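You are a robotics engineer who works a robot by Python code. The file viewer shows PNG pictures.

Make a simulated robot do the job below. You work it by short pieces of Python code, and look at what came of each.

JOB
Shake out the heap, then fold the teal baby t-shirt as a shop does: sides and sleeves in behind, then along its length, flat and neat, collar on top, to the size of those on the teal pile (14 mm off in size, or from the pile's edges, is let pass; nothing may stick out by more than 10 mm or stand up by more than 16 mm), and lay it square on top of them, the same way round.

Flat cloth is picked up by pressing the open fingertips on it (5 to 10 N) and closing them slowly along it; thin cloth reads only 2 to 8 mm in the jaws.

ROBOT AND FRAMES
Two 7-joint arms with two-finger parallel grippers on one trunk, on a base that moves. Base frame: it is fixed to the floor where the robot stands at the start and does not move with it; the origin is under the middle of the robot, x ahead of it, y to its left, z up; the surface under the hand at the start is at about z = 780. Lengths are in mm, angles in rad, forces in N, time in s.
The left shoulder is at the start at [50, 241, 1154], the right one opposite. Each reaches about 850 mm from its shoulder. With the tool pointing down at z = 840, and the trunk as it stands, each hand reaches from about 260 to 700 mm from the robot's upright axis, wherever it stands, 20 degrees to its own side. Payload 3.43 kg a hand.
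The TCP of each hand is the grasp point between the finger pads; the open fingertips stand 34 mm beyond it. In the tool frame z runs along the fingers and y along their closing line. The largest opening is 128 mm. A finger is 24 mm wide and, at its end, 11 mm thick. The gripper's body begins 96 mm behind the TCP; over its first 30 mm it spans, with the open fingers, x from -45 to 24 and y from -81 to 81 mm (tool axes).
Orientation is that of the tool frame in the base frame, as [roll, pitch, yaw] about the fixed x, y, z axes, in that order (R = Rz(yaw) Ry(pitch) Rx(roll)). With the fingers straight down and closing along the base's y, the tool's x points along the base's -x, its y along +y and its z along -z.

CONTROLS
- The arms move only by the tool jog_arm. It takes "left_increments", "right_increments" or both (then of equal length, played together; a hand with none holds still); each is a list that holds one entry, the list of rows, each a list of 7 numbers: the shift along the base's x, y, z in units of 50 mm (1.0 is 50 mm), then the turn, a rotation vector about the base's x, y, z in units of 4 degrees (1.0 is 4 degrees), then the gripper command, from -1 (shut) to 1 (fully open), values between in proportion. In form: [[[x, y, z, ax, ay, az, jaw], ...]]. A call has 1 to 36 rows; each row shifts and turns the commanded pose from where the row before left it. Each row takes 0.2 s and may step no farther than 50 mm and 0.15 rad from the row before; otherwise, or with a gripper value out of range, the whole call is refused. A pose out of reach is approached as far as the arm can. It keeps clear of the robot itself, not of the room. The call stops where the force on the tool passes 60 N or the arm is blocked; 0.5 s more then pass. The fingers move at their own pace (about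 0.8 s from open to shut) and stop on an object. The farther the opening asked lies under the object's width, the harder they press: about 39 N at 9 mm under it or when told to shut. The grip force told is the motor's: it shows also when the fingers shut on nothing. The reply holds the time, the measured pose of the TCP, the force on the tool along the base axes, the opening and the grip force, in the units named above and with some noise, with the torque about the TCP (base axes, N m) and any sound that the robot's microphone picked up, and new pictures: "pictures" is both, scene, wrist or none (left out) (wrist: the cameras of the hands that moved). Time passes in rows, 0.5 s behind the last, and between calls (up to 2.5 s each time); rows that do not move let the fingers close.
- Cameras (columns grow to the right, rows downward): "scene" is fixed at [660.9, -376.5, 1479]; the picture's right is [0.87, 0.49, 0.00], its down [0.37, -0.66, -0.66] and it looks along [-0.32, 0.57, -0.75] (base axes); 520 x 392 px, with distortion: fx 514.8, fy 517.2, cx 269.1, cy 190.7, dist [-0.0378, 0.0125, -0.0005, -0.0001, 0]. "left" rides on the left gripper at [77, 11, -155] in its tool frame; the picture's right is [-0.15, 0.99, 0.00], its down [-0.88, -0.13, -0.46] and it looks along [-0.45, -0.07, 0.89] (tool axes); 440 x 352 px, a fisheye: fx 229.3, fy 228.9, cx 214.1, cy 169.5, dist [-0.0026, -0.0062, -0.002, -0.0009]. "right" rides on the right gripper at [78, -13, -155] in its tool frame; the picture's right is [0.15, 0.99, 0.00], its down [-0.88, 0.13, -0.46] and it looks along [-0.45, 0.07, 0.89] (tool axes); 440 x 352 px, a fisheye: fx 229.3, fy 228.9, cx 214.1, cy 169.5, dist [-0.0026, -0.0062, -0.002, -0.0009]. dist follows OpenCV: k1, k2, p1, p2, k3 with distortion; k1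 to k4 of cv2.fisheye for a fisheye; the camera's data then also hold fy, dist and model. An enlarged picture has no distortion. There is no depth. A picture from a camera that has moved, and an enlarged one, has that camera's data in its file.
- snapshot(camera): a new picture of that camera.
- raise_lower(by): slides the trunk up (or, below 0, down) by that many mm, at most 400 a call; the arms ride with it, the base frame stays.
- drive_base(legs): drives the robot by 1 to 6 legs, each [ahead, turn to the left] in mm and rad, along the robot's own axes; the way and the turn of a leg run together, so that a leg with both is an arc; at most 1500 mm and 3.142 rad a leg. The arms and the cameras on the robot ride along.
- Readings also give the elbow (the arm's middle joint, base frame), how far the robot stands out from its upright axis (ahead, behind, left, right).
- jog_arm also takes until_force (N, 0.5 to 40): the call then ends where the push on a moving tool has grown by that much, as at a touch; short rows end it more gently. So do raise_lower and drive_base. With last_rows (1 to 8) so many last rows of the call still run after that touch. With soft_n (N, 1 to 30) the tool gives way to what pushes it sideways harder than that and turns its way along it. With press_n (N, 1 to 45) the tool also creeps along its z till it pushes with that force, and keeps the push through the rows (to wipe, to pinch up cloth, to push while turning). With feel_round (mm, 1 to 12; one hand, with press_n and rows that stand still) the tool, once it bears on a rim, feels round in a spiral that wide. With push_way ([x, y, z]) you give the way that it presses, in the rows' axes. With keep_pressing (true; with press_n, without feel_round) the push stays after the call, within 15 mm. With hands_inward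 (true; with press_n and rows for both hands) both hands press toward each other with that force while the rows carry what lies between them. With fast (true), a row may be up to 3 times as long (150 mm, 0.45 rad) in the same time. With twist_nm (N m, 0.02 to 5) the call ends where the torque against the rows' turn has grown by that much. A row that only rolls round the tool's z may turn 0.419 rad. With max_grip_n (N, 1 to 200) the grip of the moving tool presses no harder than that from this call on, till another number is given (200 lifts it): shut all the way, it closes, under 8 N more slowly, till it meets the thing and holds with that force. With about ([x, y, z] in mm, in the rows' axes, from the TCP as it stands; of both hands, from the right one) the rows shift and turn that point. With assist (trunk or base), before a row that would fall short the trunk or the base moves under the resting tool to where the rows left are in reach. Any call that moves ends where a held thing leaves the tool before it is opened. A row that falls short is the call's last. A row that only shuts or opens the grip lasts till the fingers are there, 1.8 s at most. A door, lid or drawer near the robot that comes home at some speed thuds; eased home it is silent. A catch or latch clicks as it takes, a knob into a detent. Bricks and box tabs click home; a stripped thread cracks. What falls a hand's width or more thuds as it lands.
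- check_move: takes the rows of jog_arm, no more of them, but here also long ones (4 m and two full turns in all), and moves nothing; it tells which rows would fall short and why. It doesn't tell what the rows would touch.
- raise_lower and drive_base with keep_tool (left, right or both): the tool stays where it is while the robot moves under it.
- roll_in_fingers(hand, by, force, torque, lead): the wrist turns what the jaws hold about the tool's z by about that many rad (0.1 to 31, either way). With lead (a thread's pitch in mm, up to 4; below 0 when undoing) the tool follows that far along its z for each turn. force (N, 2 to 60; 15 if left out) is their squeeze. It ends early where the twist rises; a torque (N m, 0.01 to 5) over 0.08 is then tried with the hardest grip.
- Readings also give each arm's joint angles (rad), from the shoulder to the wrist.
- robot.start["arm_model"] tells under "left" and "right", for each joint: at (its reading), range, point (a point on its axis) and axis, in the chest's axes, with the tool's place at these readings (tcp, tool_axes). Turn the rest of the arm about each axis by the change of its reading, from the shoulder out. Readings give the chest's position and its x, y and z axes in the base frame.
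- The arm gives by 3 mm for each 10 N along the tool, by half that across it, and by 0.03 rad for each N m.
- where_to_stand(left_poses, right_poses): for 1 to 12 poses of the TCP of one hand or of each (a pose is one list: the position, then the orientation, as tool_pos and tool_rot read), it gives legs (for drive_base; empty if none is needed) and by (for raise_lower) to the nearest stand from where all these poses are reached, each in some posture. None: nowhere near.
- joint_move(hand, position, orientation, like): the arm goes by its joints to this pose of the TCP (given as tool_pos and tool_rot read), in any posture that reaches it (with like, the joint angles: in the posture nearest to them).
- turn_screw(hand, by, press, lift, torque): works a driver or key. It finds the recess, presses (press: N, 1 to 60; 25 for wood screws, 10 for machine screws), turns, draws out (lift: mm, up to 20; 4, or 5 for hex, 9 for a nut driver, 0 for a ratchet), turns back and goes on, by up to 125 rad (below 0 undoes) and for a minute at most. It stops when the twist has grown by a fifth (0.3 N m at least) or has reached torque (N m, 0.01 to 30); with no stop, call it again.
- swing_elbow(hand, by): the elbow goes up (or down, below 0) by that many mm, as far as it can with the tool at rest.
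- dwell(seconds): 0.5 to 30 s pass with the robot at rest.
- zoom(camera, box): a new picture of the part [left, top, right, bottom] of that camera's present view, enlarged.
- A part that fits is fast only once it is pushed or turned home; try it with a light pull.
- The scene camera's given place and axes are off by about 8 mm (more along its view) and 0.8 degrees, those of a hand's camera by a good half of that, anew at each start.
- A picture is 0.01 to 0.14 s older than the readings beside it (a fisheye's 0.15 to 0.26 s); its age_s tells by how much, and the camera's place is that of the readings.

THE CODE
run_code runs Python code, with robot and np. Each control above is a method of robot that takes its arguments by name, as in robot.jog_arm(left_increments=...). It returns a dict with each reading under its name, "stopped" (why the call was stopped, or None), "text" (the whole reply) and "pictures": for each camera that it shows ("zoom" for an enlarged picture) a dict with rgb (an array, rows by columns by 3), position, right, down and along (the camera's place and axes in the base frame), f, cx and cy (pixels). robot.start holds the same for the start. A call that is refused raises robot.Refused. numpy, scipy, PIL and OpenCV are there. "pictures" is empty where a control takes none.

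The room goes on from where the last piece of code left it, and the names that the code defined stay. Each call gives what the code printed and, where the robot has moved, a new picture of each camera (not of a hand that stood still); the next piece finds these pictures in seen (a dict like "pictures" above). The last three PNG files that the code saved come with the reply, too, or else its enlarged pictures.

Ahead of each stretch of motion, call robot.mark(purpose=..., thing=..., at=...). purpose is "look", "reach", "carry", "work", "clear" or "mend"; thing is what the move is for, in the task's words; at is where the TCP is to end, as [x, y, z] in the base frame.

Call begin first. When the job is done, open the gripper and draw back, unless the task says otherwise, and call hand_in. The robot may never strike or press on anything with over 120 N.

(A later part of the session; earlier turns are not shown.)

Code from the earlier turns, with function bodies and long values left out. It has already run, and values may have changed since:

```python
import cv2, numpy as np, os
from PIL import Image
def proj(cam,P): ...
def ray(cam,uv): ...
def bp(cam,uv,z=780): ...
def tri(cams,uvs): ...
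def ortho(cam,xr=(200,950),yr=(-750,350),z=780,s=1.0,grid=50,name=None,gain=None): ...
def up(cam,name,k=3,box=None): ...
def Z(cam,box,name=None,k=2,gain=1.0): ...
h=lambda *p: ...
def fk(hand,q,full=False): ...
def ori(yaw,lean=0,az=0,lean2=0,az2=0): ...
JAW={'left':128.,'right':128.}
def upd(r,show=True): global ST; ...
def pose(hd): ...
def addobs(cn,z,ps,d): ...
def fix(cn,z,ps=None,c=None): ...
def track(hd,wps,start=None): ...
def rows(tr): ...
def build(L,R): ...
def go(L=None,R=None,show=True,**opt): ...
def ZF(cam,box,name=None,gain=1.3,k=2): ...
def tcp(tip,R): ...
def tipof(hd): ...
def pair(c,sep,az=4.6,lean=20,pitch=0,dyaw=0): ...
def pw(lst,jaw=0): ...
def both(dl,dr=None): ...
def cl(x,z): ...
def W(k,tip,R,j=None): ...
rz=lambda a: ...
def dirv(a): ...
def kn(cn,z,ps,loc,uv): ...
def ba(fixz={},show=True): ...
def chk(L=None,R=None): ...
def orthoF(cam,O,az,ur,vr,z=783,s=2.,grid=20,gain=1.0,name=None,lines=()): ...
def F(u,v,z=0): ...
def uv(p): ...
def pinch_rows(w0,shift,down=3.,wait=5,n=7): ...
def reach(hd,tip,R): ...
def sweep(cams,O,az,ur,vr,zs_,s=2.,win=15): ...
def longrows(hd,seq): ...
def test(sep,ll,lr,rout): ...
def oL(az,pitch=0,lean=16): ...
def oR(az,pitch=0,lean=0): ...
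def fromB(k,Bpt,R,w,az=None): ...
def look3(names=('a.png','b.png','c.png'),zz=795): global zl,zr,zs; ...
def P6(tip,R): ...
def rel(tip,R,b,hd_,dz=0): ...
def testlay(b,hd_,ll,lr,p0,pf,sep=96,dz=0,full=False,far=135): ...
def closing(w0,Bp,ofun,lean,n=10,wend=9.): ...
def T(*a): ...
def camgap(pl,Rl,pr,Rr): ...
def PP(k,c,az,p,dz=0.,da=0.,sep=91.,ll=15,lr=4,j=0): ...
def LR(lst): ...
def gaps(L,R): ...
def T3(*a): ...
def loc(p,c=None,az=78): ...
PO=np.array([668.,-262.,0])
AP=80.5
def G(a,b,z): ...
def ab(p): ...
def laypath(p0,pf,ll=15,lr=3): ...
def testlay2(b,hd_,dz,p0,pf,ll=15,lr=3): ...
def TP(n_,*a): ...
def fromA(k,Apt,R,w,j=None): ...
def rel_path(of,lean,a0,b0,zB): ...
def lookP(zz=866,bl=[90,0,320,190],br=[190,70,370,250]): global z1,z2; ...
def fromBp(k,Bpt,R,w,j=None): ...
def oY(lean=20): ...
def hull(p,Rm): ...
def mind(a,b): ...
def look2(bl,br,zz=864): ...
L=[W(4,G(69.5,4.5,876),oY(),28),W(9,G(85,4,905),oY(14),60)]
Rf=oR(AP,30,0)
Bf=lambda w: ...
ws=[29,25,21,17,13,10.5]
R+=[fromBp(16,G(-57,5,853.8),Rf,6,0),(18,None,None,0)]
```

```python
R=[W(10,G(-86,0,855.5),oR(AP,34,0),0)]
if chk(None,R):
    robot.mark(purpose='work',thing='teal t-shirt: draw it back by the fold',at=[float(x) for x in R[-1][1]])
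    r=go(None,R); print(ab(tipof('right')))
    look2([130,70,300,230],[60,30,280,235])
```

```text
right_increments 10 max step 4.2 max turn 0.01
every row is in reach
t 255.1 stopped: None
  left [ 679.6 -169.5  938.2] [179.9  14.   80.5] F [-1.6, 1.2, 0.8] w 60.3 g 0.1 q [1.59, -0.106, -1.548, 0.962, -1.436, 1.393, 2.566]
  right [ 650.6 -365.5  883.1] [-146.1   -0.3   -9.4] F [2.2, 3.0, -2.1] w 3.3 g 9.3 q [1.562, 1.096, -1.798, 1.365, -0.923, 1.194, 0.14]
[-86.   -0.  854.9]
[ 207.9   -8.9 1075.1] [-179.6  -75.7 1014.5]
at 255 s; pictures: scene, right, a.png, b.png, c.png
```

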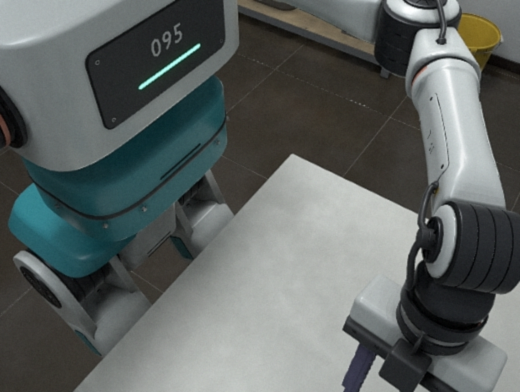

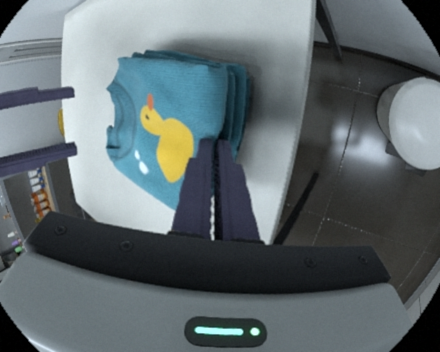

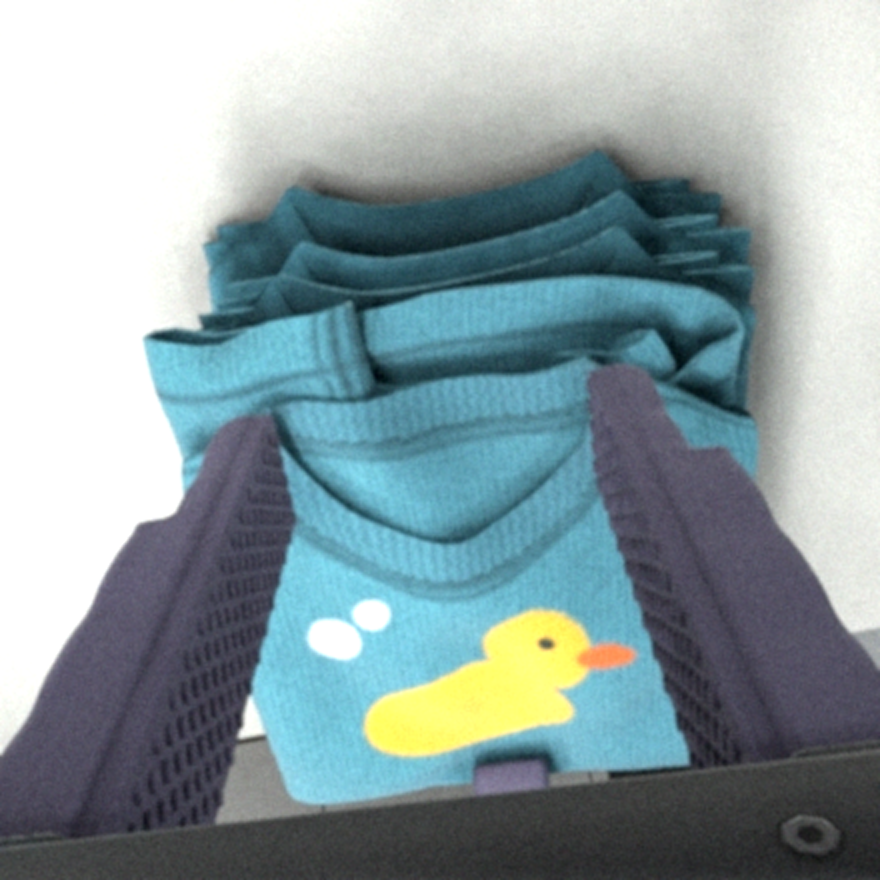

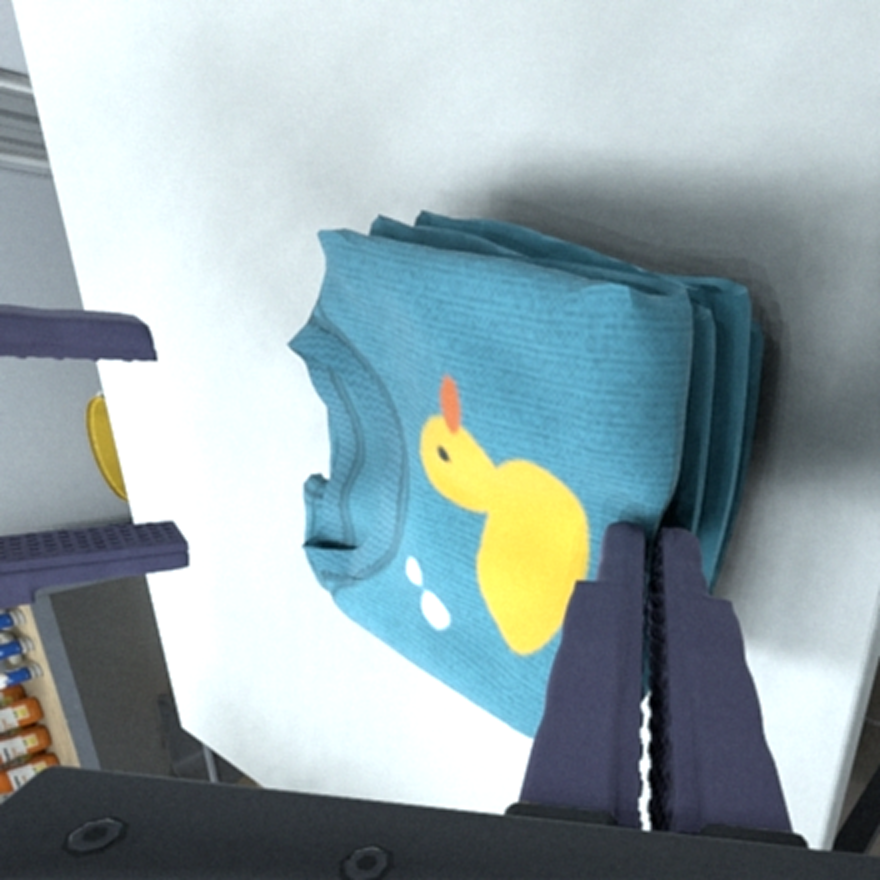

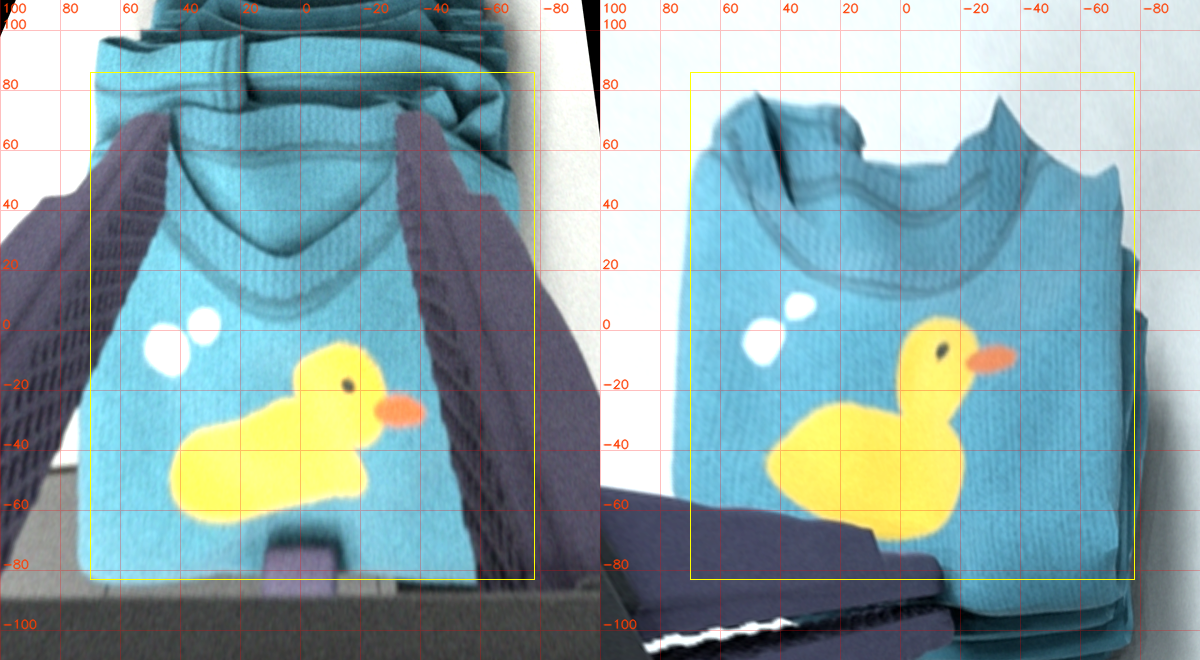

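```python
Rf=oR(AP,38,0)
R=[W(5,G(-96,-3,853),Rf,0)]
if chk(None,R):
    robot.mark(purpose='work',thing='teal t-shirt: draw it back by the fold',at=[float(x) for x in R[-1][1]])
    r=go(None,R); print(ab(tipof('right')))
    look2([130,70,300,230],[60,30,280,235],853)
```

```text
right_increments 5 max step 3.8 max turn 0.021
every row is in reach
t 256.4 stopped: None
  left [ 679.6 -169.6  938.2] [179.9  14.   80.5] F [-1.8, 1.2, 0.8] w 60.3 g 0.0 q [1.59, -0.106, -1.548, 0.962, -1.436, 1.393, 2.566]
  right [ 651.3 -377.5  879.7] [-141.7    0.    -9.7] F [2.9, 2.4, -1.6] w 3.3 g 9.4 q [1.506, 1.1, -1.768, 1.279, -0.831, 1.223, 0.03]
[-95.6  -2.7 853. ]
[ 208.    -8.9 1075.1] [-201.3  -78.6 1004.9]
at 257 s; pictures: scene, right, a.png, b.png, c.png
```

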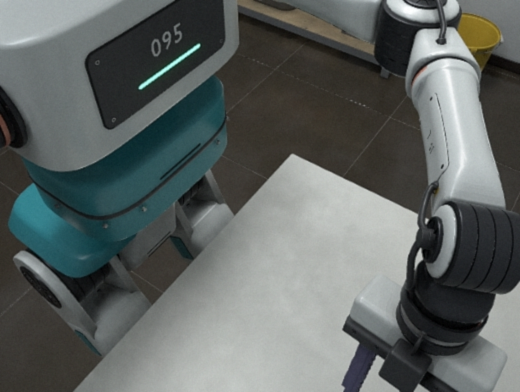

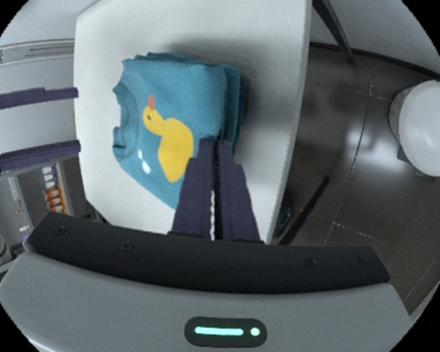

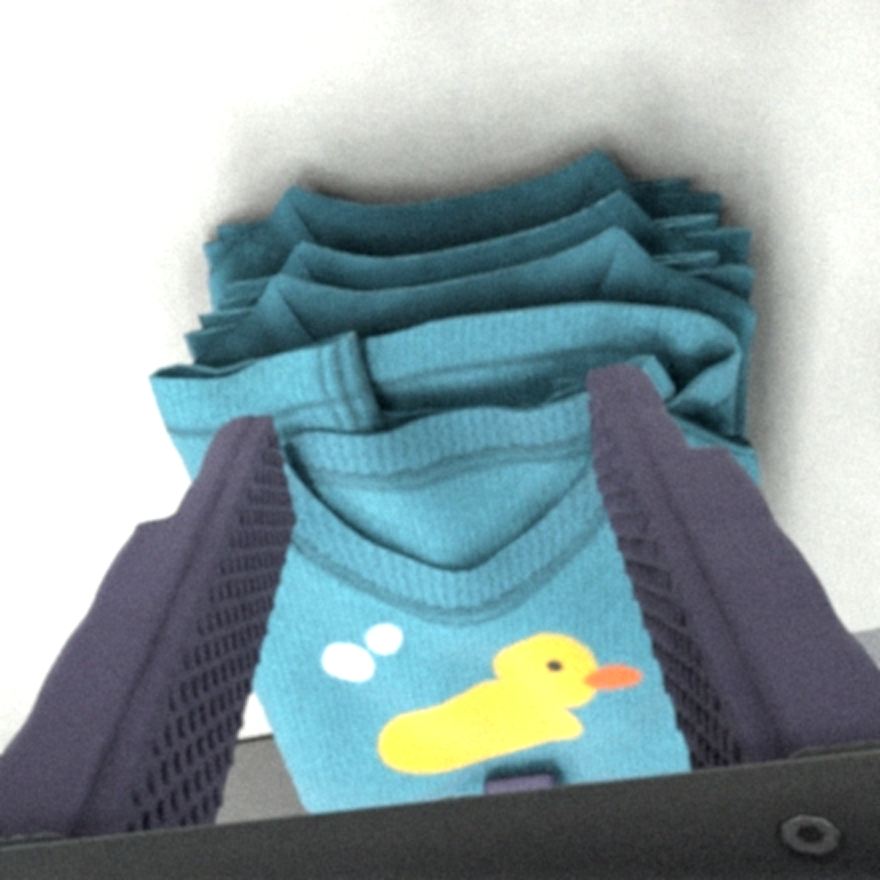

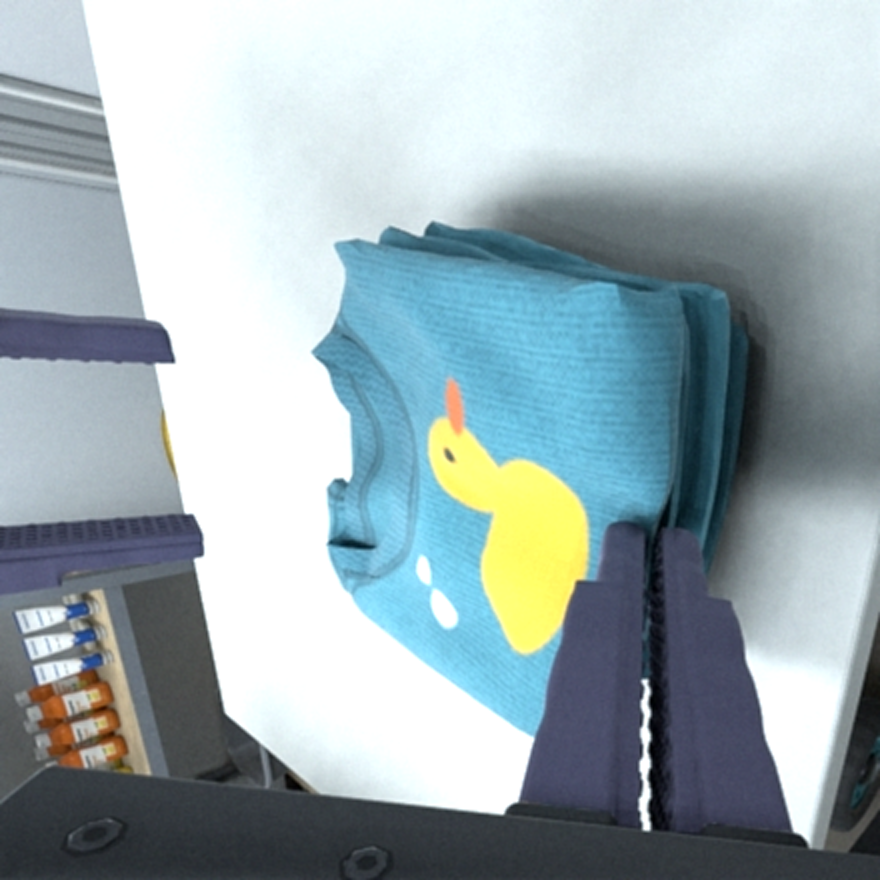

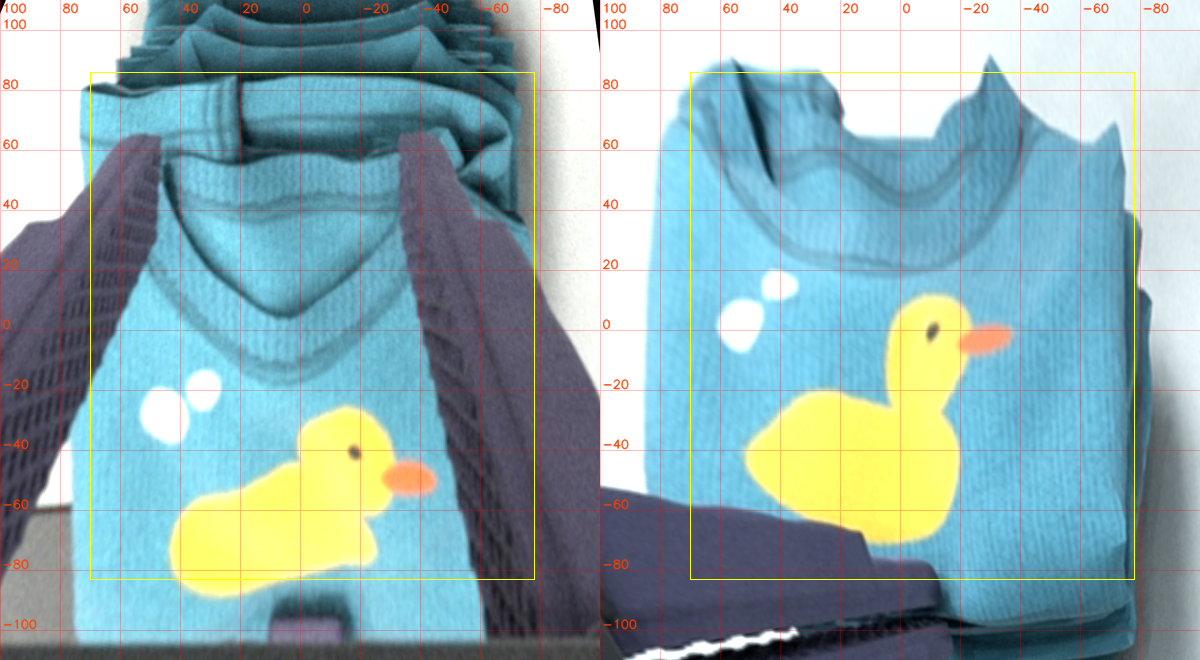

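```python
R=[W(2,G(-97,-3,853.5),Rf,20),W(4,G(-104,-3,861),Rf,26),W(12,G(-105,-10,905),oR(AP,18,0),70),(16,None,None,70)]
L=[W(8,G(75,4,900),ori(AP+135,15,AP),45),W(16,G(56,3,888),oL(AP,-16,2),26)]
a=track('left',L); b=track('right',R); print(mind(a,b))
if chk(L,R):
    robot.mark(purpose='reach',thing='teal t-shirt: let go of the fold, left hand to the back of the collar',at=[float(x) for x in L[-1][1]])
    r=go(L,R)
    look2([150,50,360,230],[60,50,280,235],860)
```

```text
[140, 140, 139, 137, 134, 127, 120, 113, 108, 104, 96, 86, 80, 80, 82, 84, 85]
left_increments 16 max step 3.7 max turn 0.131
right_increments 16 max step 8.6 max turn 0.064
every row is in reach
t 260.5 stopped: None
  left [ 674.7 -196.8  920.6] [163.9  -1.9  -8.9] F [-3.1, 2.3, 1.5] w 31.2 g 0.1 q [1.534, -0.155, -1.534, 0.939, -1.508, 1.326, 1.021]
  right [ 659.2 -378.6  937.7] [-162.     0.1   -9.3] F [1.6, 1.1, -4.2] w 70.4 g 0.0 q [1.775, 1.021, -1.852, 1.415, -1.157, 1.358, 0.391]
[  98.4  -68.9 1080.7] [-152.2  -87.6 1084.4]
at 261 s; pictures: scene, right, left, a.png, b.png, c.png
```

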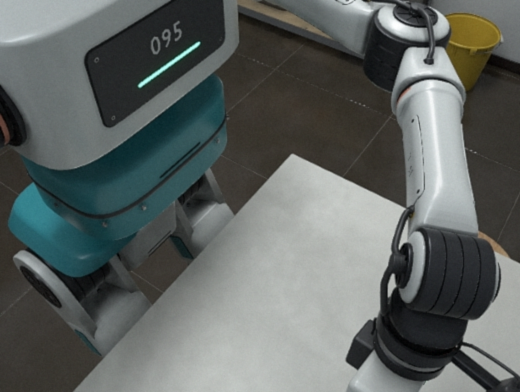

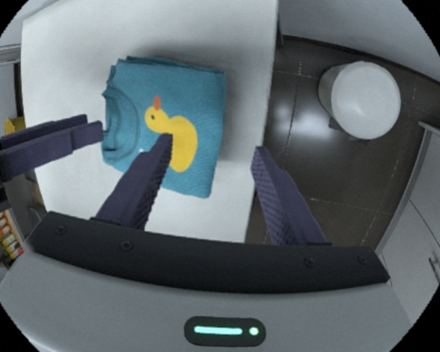

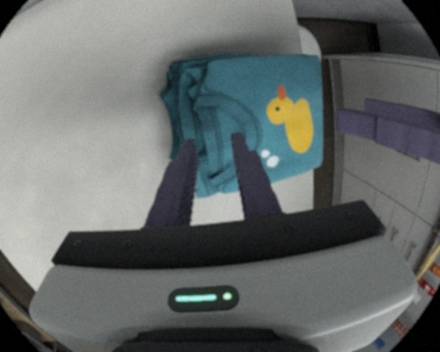

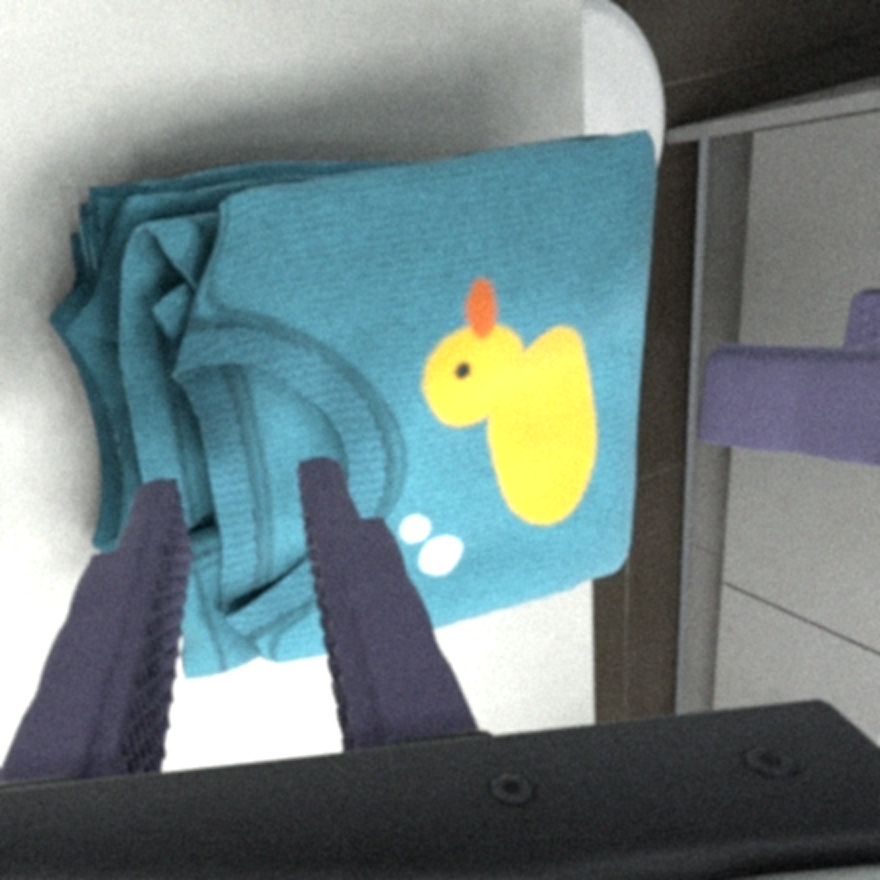

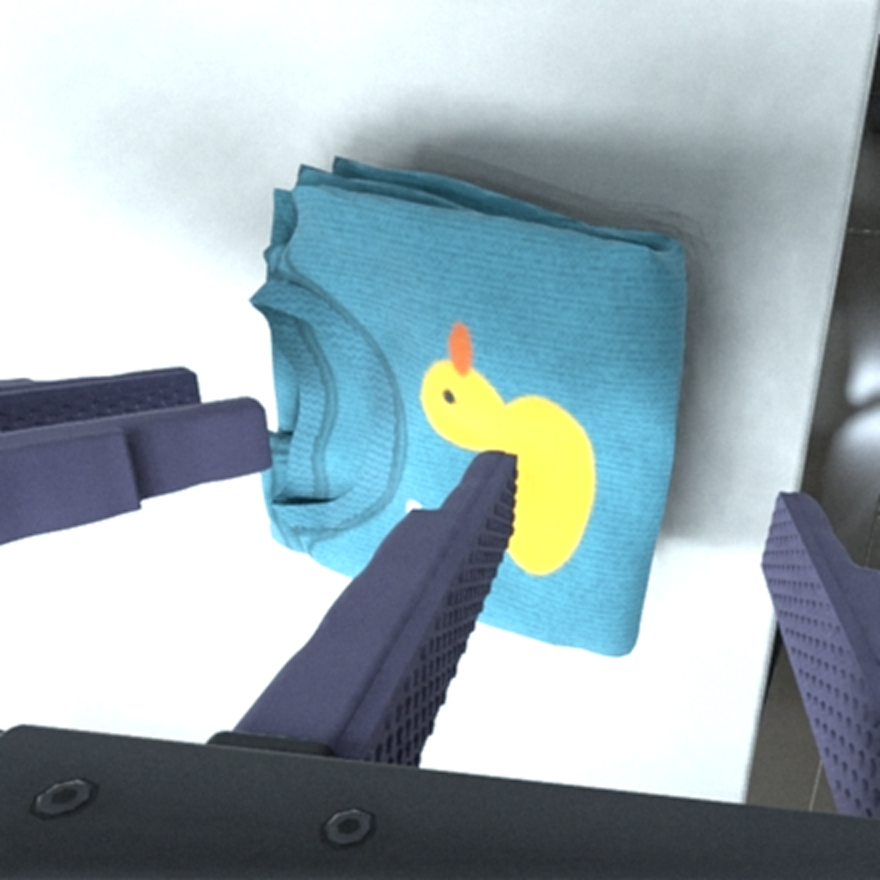

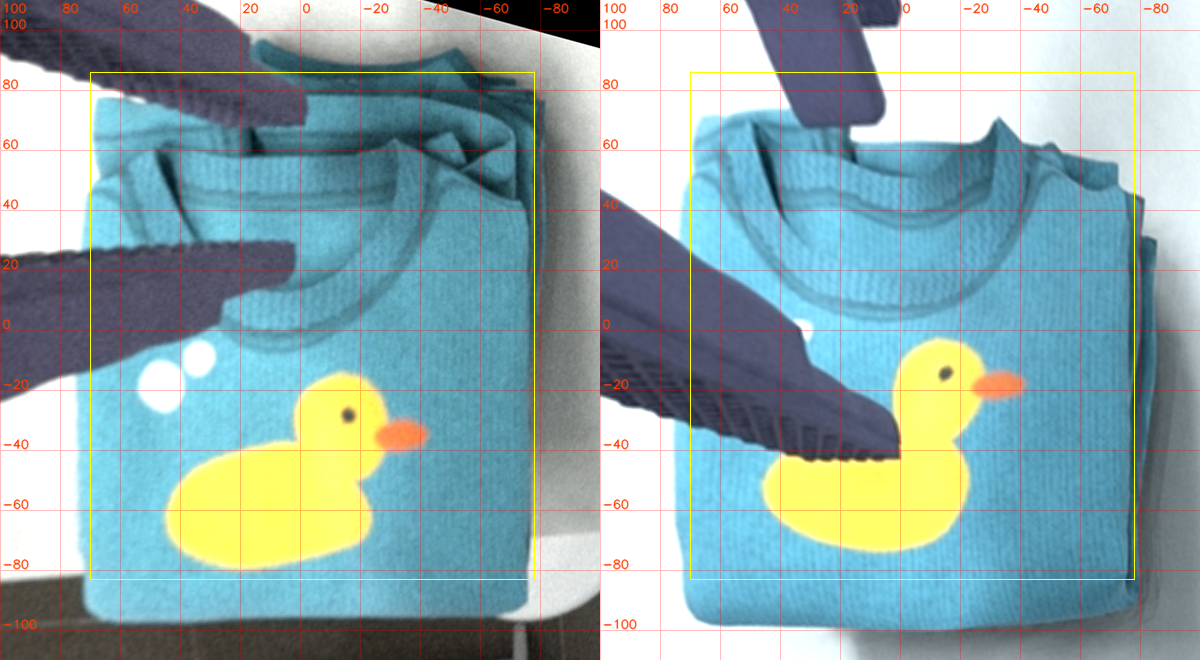

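```python
y1=ZF('left',[165,80,260,185],'a.png',1.8); y2=ZF('right',[90,80,160,175],'b.png',1.4)
o=[orthoF(z,PO,80.5,(20,90),(-60,70),z=zz,s=5,gain=g,grid=10) for zz in(855,) for z,g in((y1,1.8),(y2,1.4))]
Image.fromarray(np.hstack(o)).save('c.png')
```

```text
at 261 s; pictures: a.png, b.png, c.png
```

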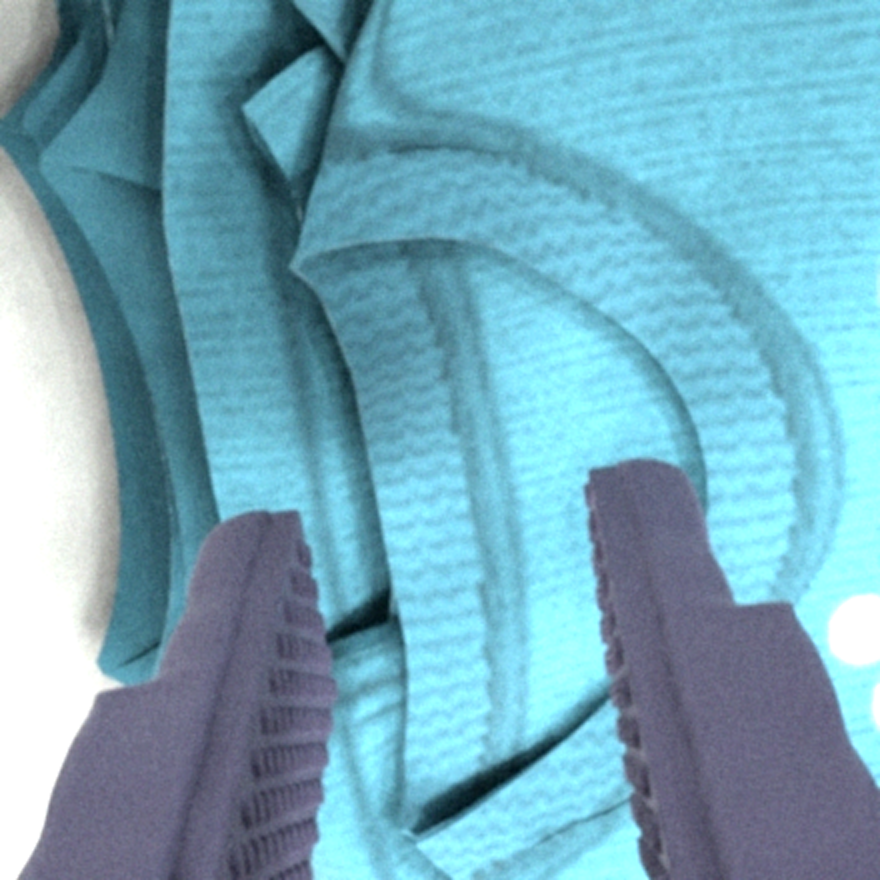

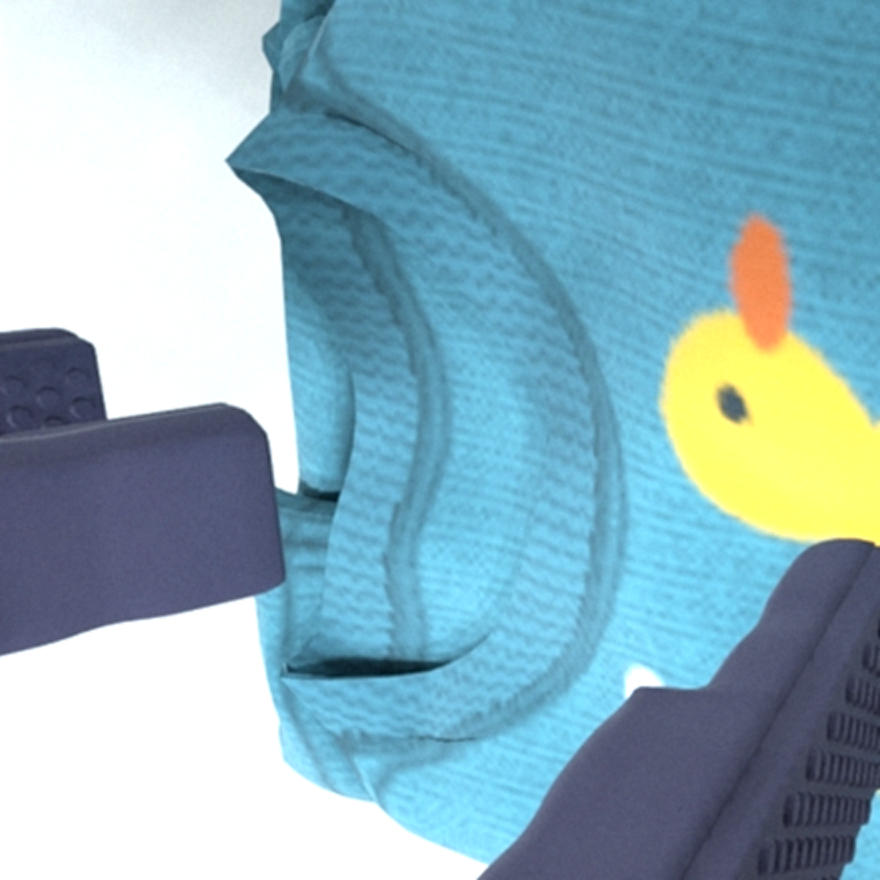

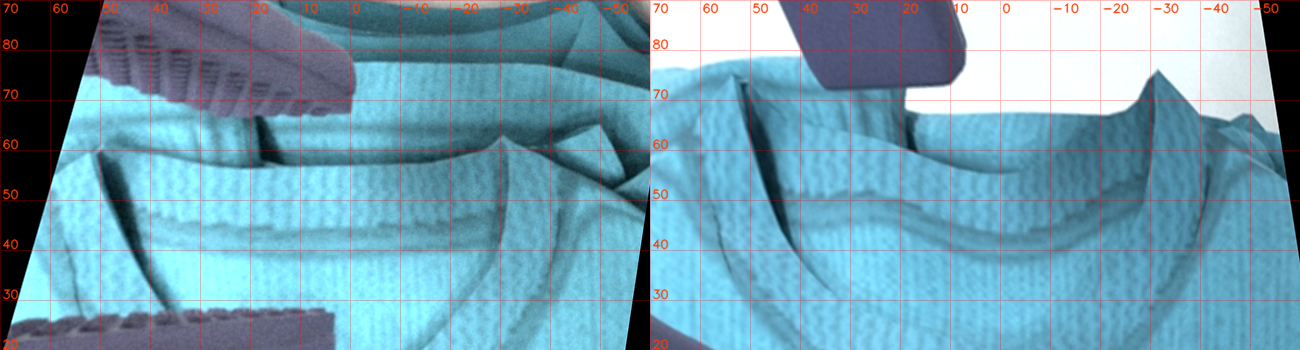

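```python
JAW['left']=31
Rl=oL(AP,-5,0)
Ap=lambda w: G(41,1,849.2+w*0.087)
L=[fromA(4,G(41,1.5,866),oL(AP,-7,0),25),fromA(8,Ap(25),Rl,25)]
ws=[25,20,15,10.5]
for i in range(1,len(ws)+1):
    L.append(fromA(8+i,Ap(ws[i-1]),Rl,ws[i-1],ws[i] if i<len(ws) else 0))
L+=[fromA(13,G(41.5,1,849.6),Rl,3,0),(16,None,None,0)]
a=track('left',L); b=track('right',[(16,None,None,70)]); print(mind(a,b))
if chk(L,None):
    robot.mark(purpose='reach',thing='teal t-shirt: back of the collar',at=[float(x) for x in L[-2][1]])
    r=go(L,None); print(r.get('left_mean force'),ab(tipof('left')))
    y1=ZF('left',[160,75,270,190],'a.png',1.8); y2=ZF('right',[85,75,165,180],'b.png',1.4)
```

```text
[87, 84, 79, 70, 65, 64, 62, 60, 60, 60, 57, 55, 53, 50, 50, 50, 50]
left_increments 16 max step 7.9 max turn 0.055
left hand would fall short: row 4, 5, 6, 7, 13 (row 4: the arm would meet the robot's body; short by 5.0 mm and 0.035 rad; no clear posture reaches the last pose from here; it does with the base 100.0 mm ahead and 0.0 to the left; it does with the tool turned by [-0.035, -0.262, 0.017] rad about the base axes; with assist the robot looks for a place from which the rows are in reach)
at 261 s; pictures: scene
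```

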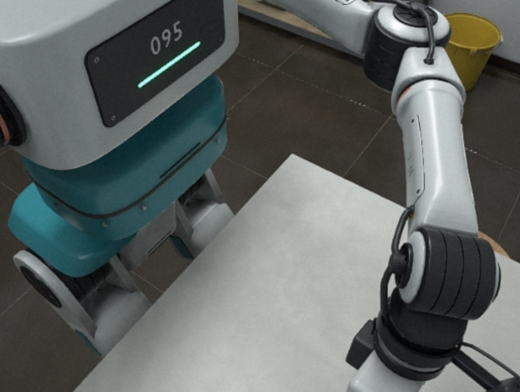

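```python
Rl=oL(AP,-13,2)
Ap=lambda w: G(42,1,849.2+w*0.225)
L=[fromA(4,G(42,1.5,868),oL(AP,-14,2),22),fromA(8,Ap(22),Rl,22)]
ws=[22,16,10.5]
for i in range(1,len(ws)+1):
    L.append(fromA(8+2*i-1,Ap(ws[i-1]),Rl,ws[i-1],ws[i] if i<len(ws) else 0))
L+=[fromA(15,G(42.5,1,850),Rl,3,0),(18,None,None,0)]
if chk(L,None):
    robot.mark(purpose='reach',thing='teal t-shirt: back of the collar',at=[float(x) for x in L[-2][1]])
    r=go(L,None); print(r.get('left_mean force'),ab(tipof('left')))
    y1=ZF('left',[160,75,270,190],'a.png',1.8); y2=ZF('right',[85,75,165,180],'b.png',1.4)
```

```text
left_increments 18 max step 7.6 max turn 0.012
every row is in reach
t 264.6 stopped: None
  left [ 674.2 -209.7  883.6] [167.1  -2.   -9.1] F [-2.7, 3.1, 4.6] w 1.5 g 38.7 q [1.487, -0.262, -1.587, 0.791, -1.539, 1.311, 0.981]
  right [ 659.1 -378.5  937.8] [-162.     0.1   -9.3] F [2.2, 1.0, -3.2] w 70.4 g 0.0 q [1.775, 1.021, -1.852, 1.415, -1.157, 1.358, 0.391]
[-2.63, 3.15, 4.53] [ 45.    1.3 850.5]
at 265 s; pictures: scene, left, a.png, b.png
```

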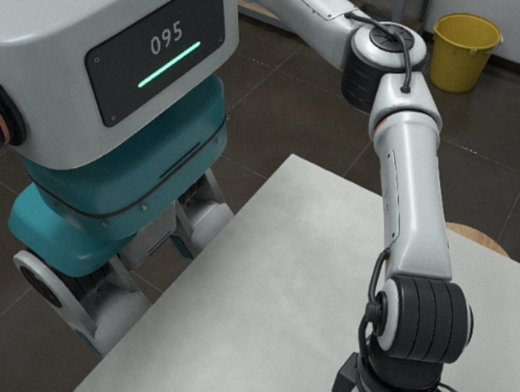

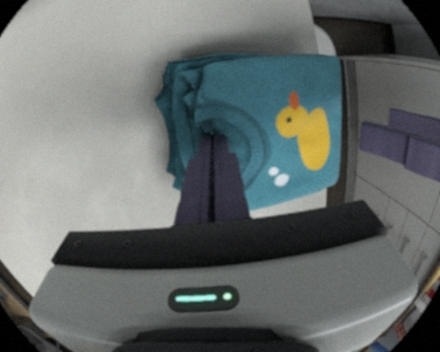

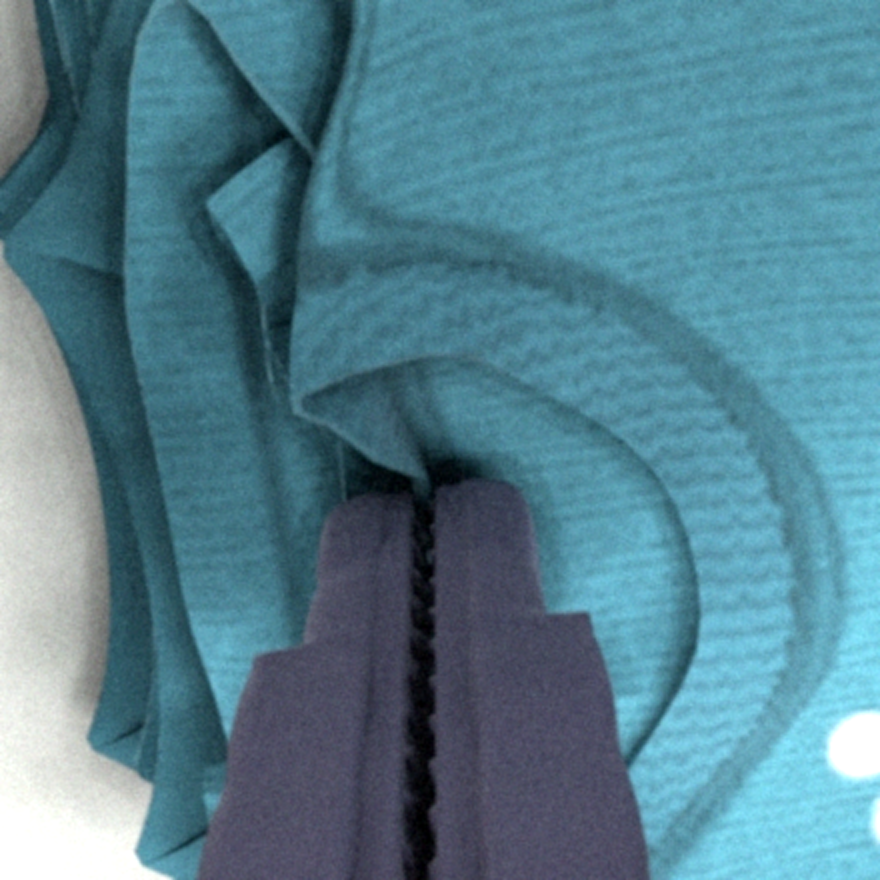

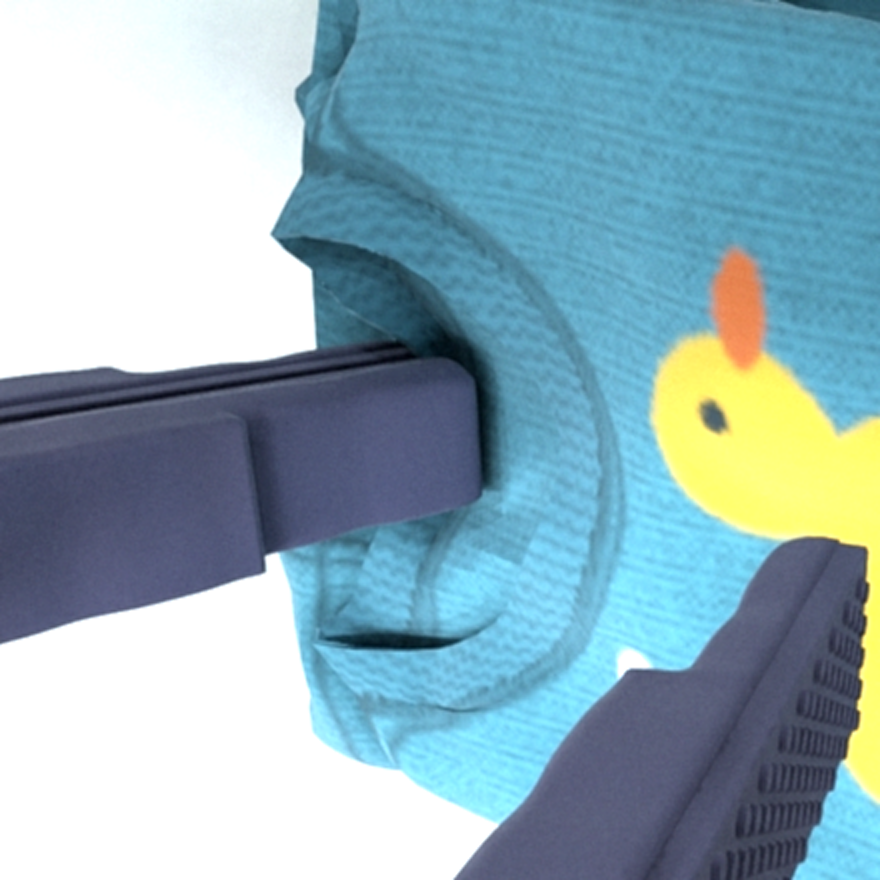

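```python
L=[W(3,G(48,1,860),oL(AP,-15,2),0),W(12,G(71,-1,864),oL(AP,-26,2),0)]
if chk(L,None):
    robot.mark(purpose='work',thing='teal t-shirt: draw the collar forward over the hem',at=[float(x) for x in L[-1][1]])
    r=go(L,None); print(ab(tipof('left')))
    look2([150,50,360,230],[60,50,280,235],860)
```

```text
left_increments 12 max step 4.6 max turn 0.029
every row is in reach
t 267.2 stopped: None
  left [ 682.4 -178.2  893.9] [154.3  -1.7  -8.4] F [-3.9, 1.4, 2.1] w 1.5 g 38.9 q [1.426, 0.021, -1.504, 1.103, -1.51, 1.166, 0.979]
  right [ 659.2 -378.6  937.7] [-162.     0.1   -9.3] F [1.6, 1.6, -2.7] w 70.4 g 0.0 q [1.775, 1.021, -1.852, 1.415, -1.157, 1.358, 0.391]
[ 70.3  -1.6 863.3]
[ 144.5  -73.2 1046.2] [-152.3  -87.5 1084.4]
at 267 s; pictures: scene, left, a.png, b.png, c.png
```

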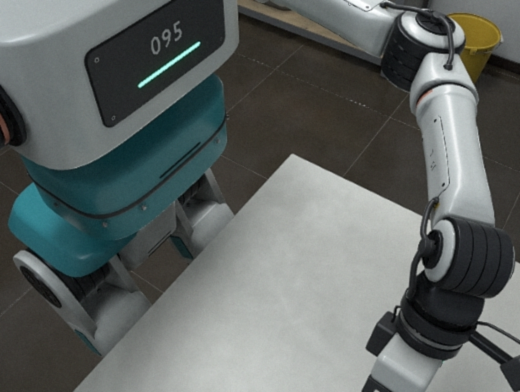

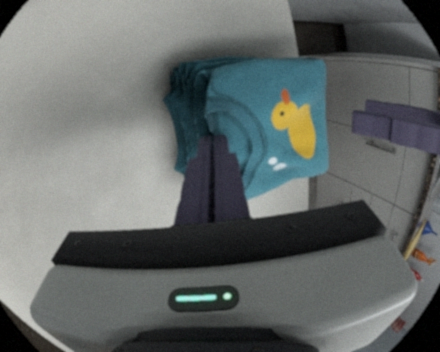

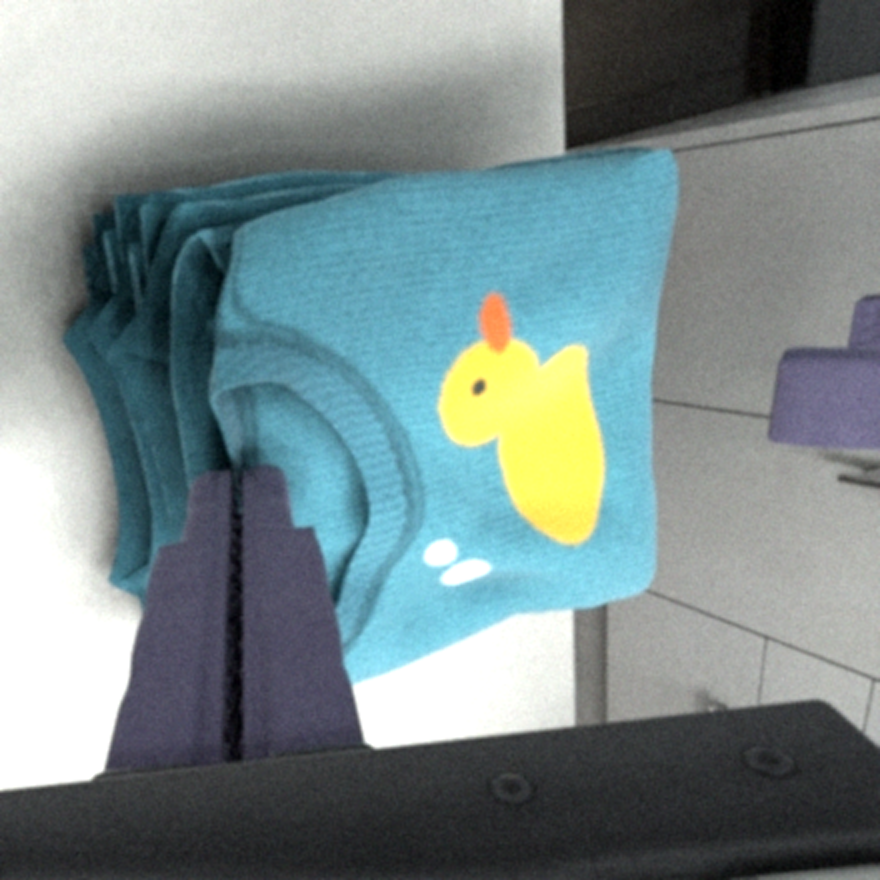

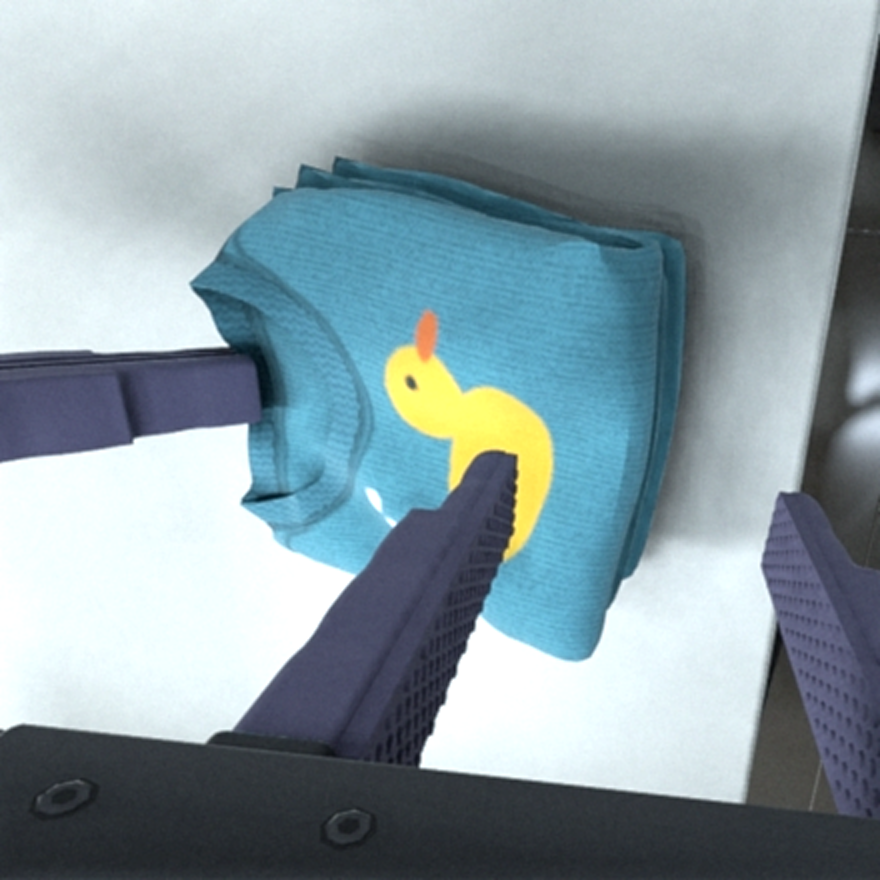

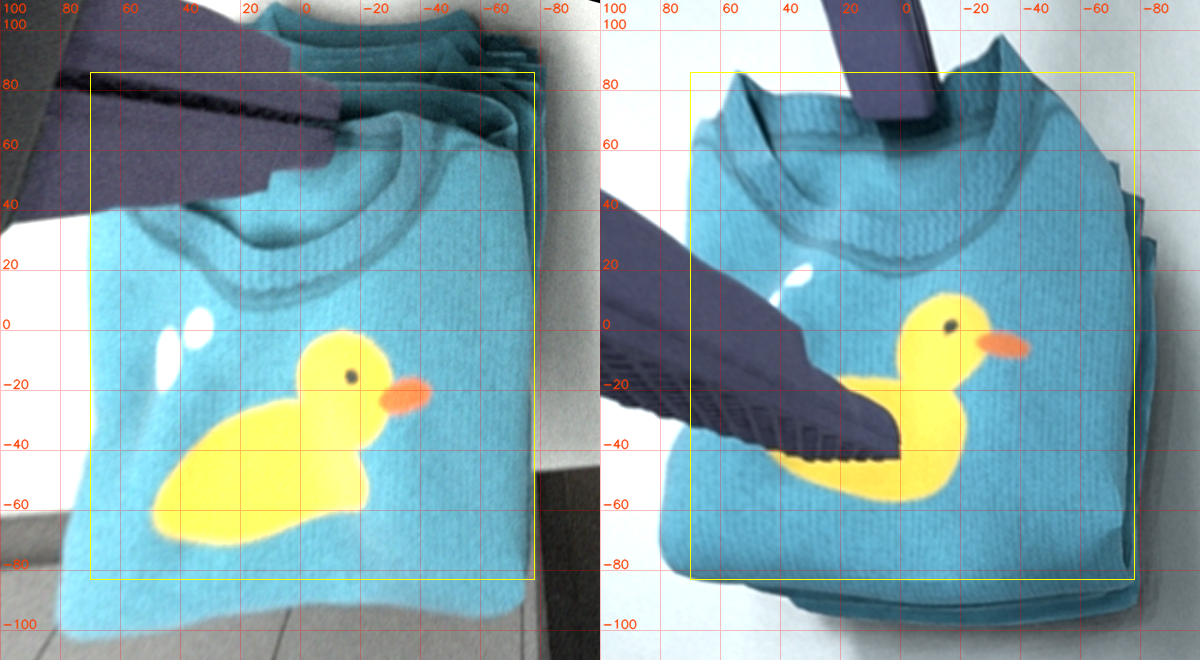

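```python
y1=ZF('left',[245,130,335,205],'a.png',1.5); y2=ZF('right',[160,150,235,215],'b.png',1.3); y3=ZF('left',[160,50,250,140],'c.png',1.8)
```

```text
at 267 s; pictures: a.png, b.png, c.png
```

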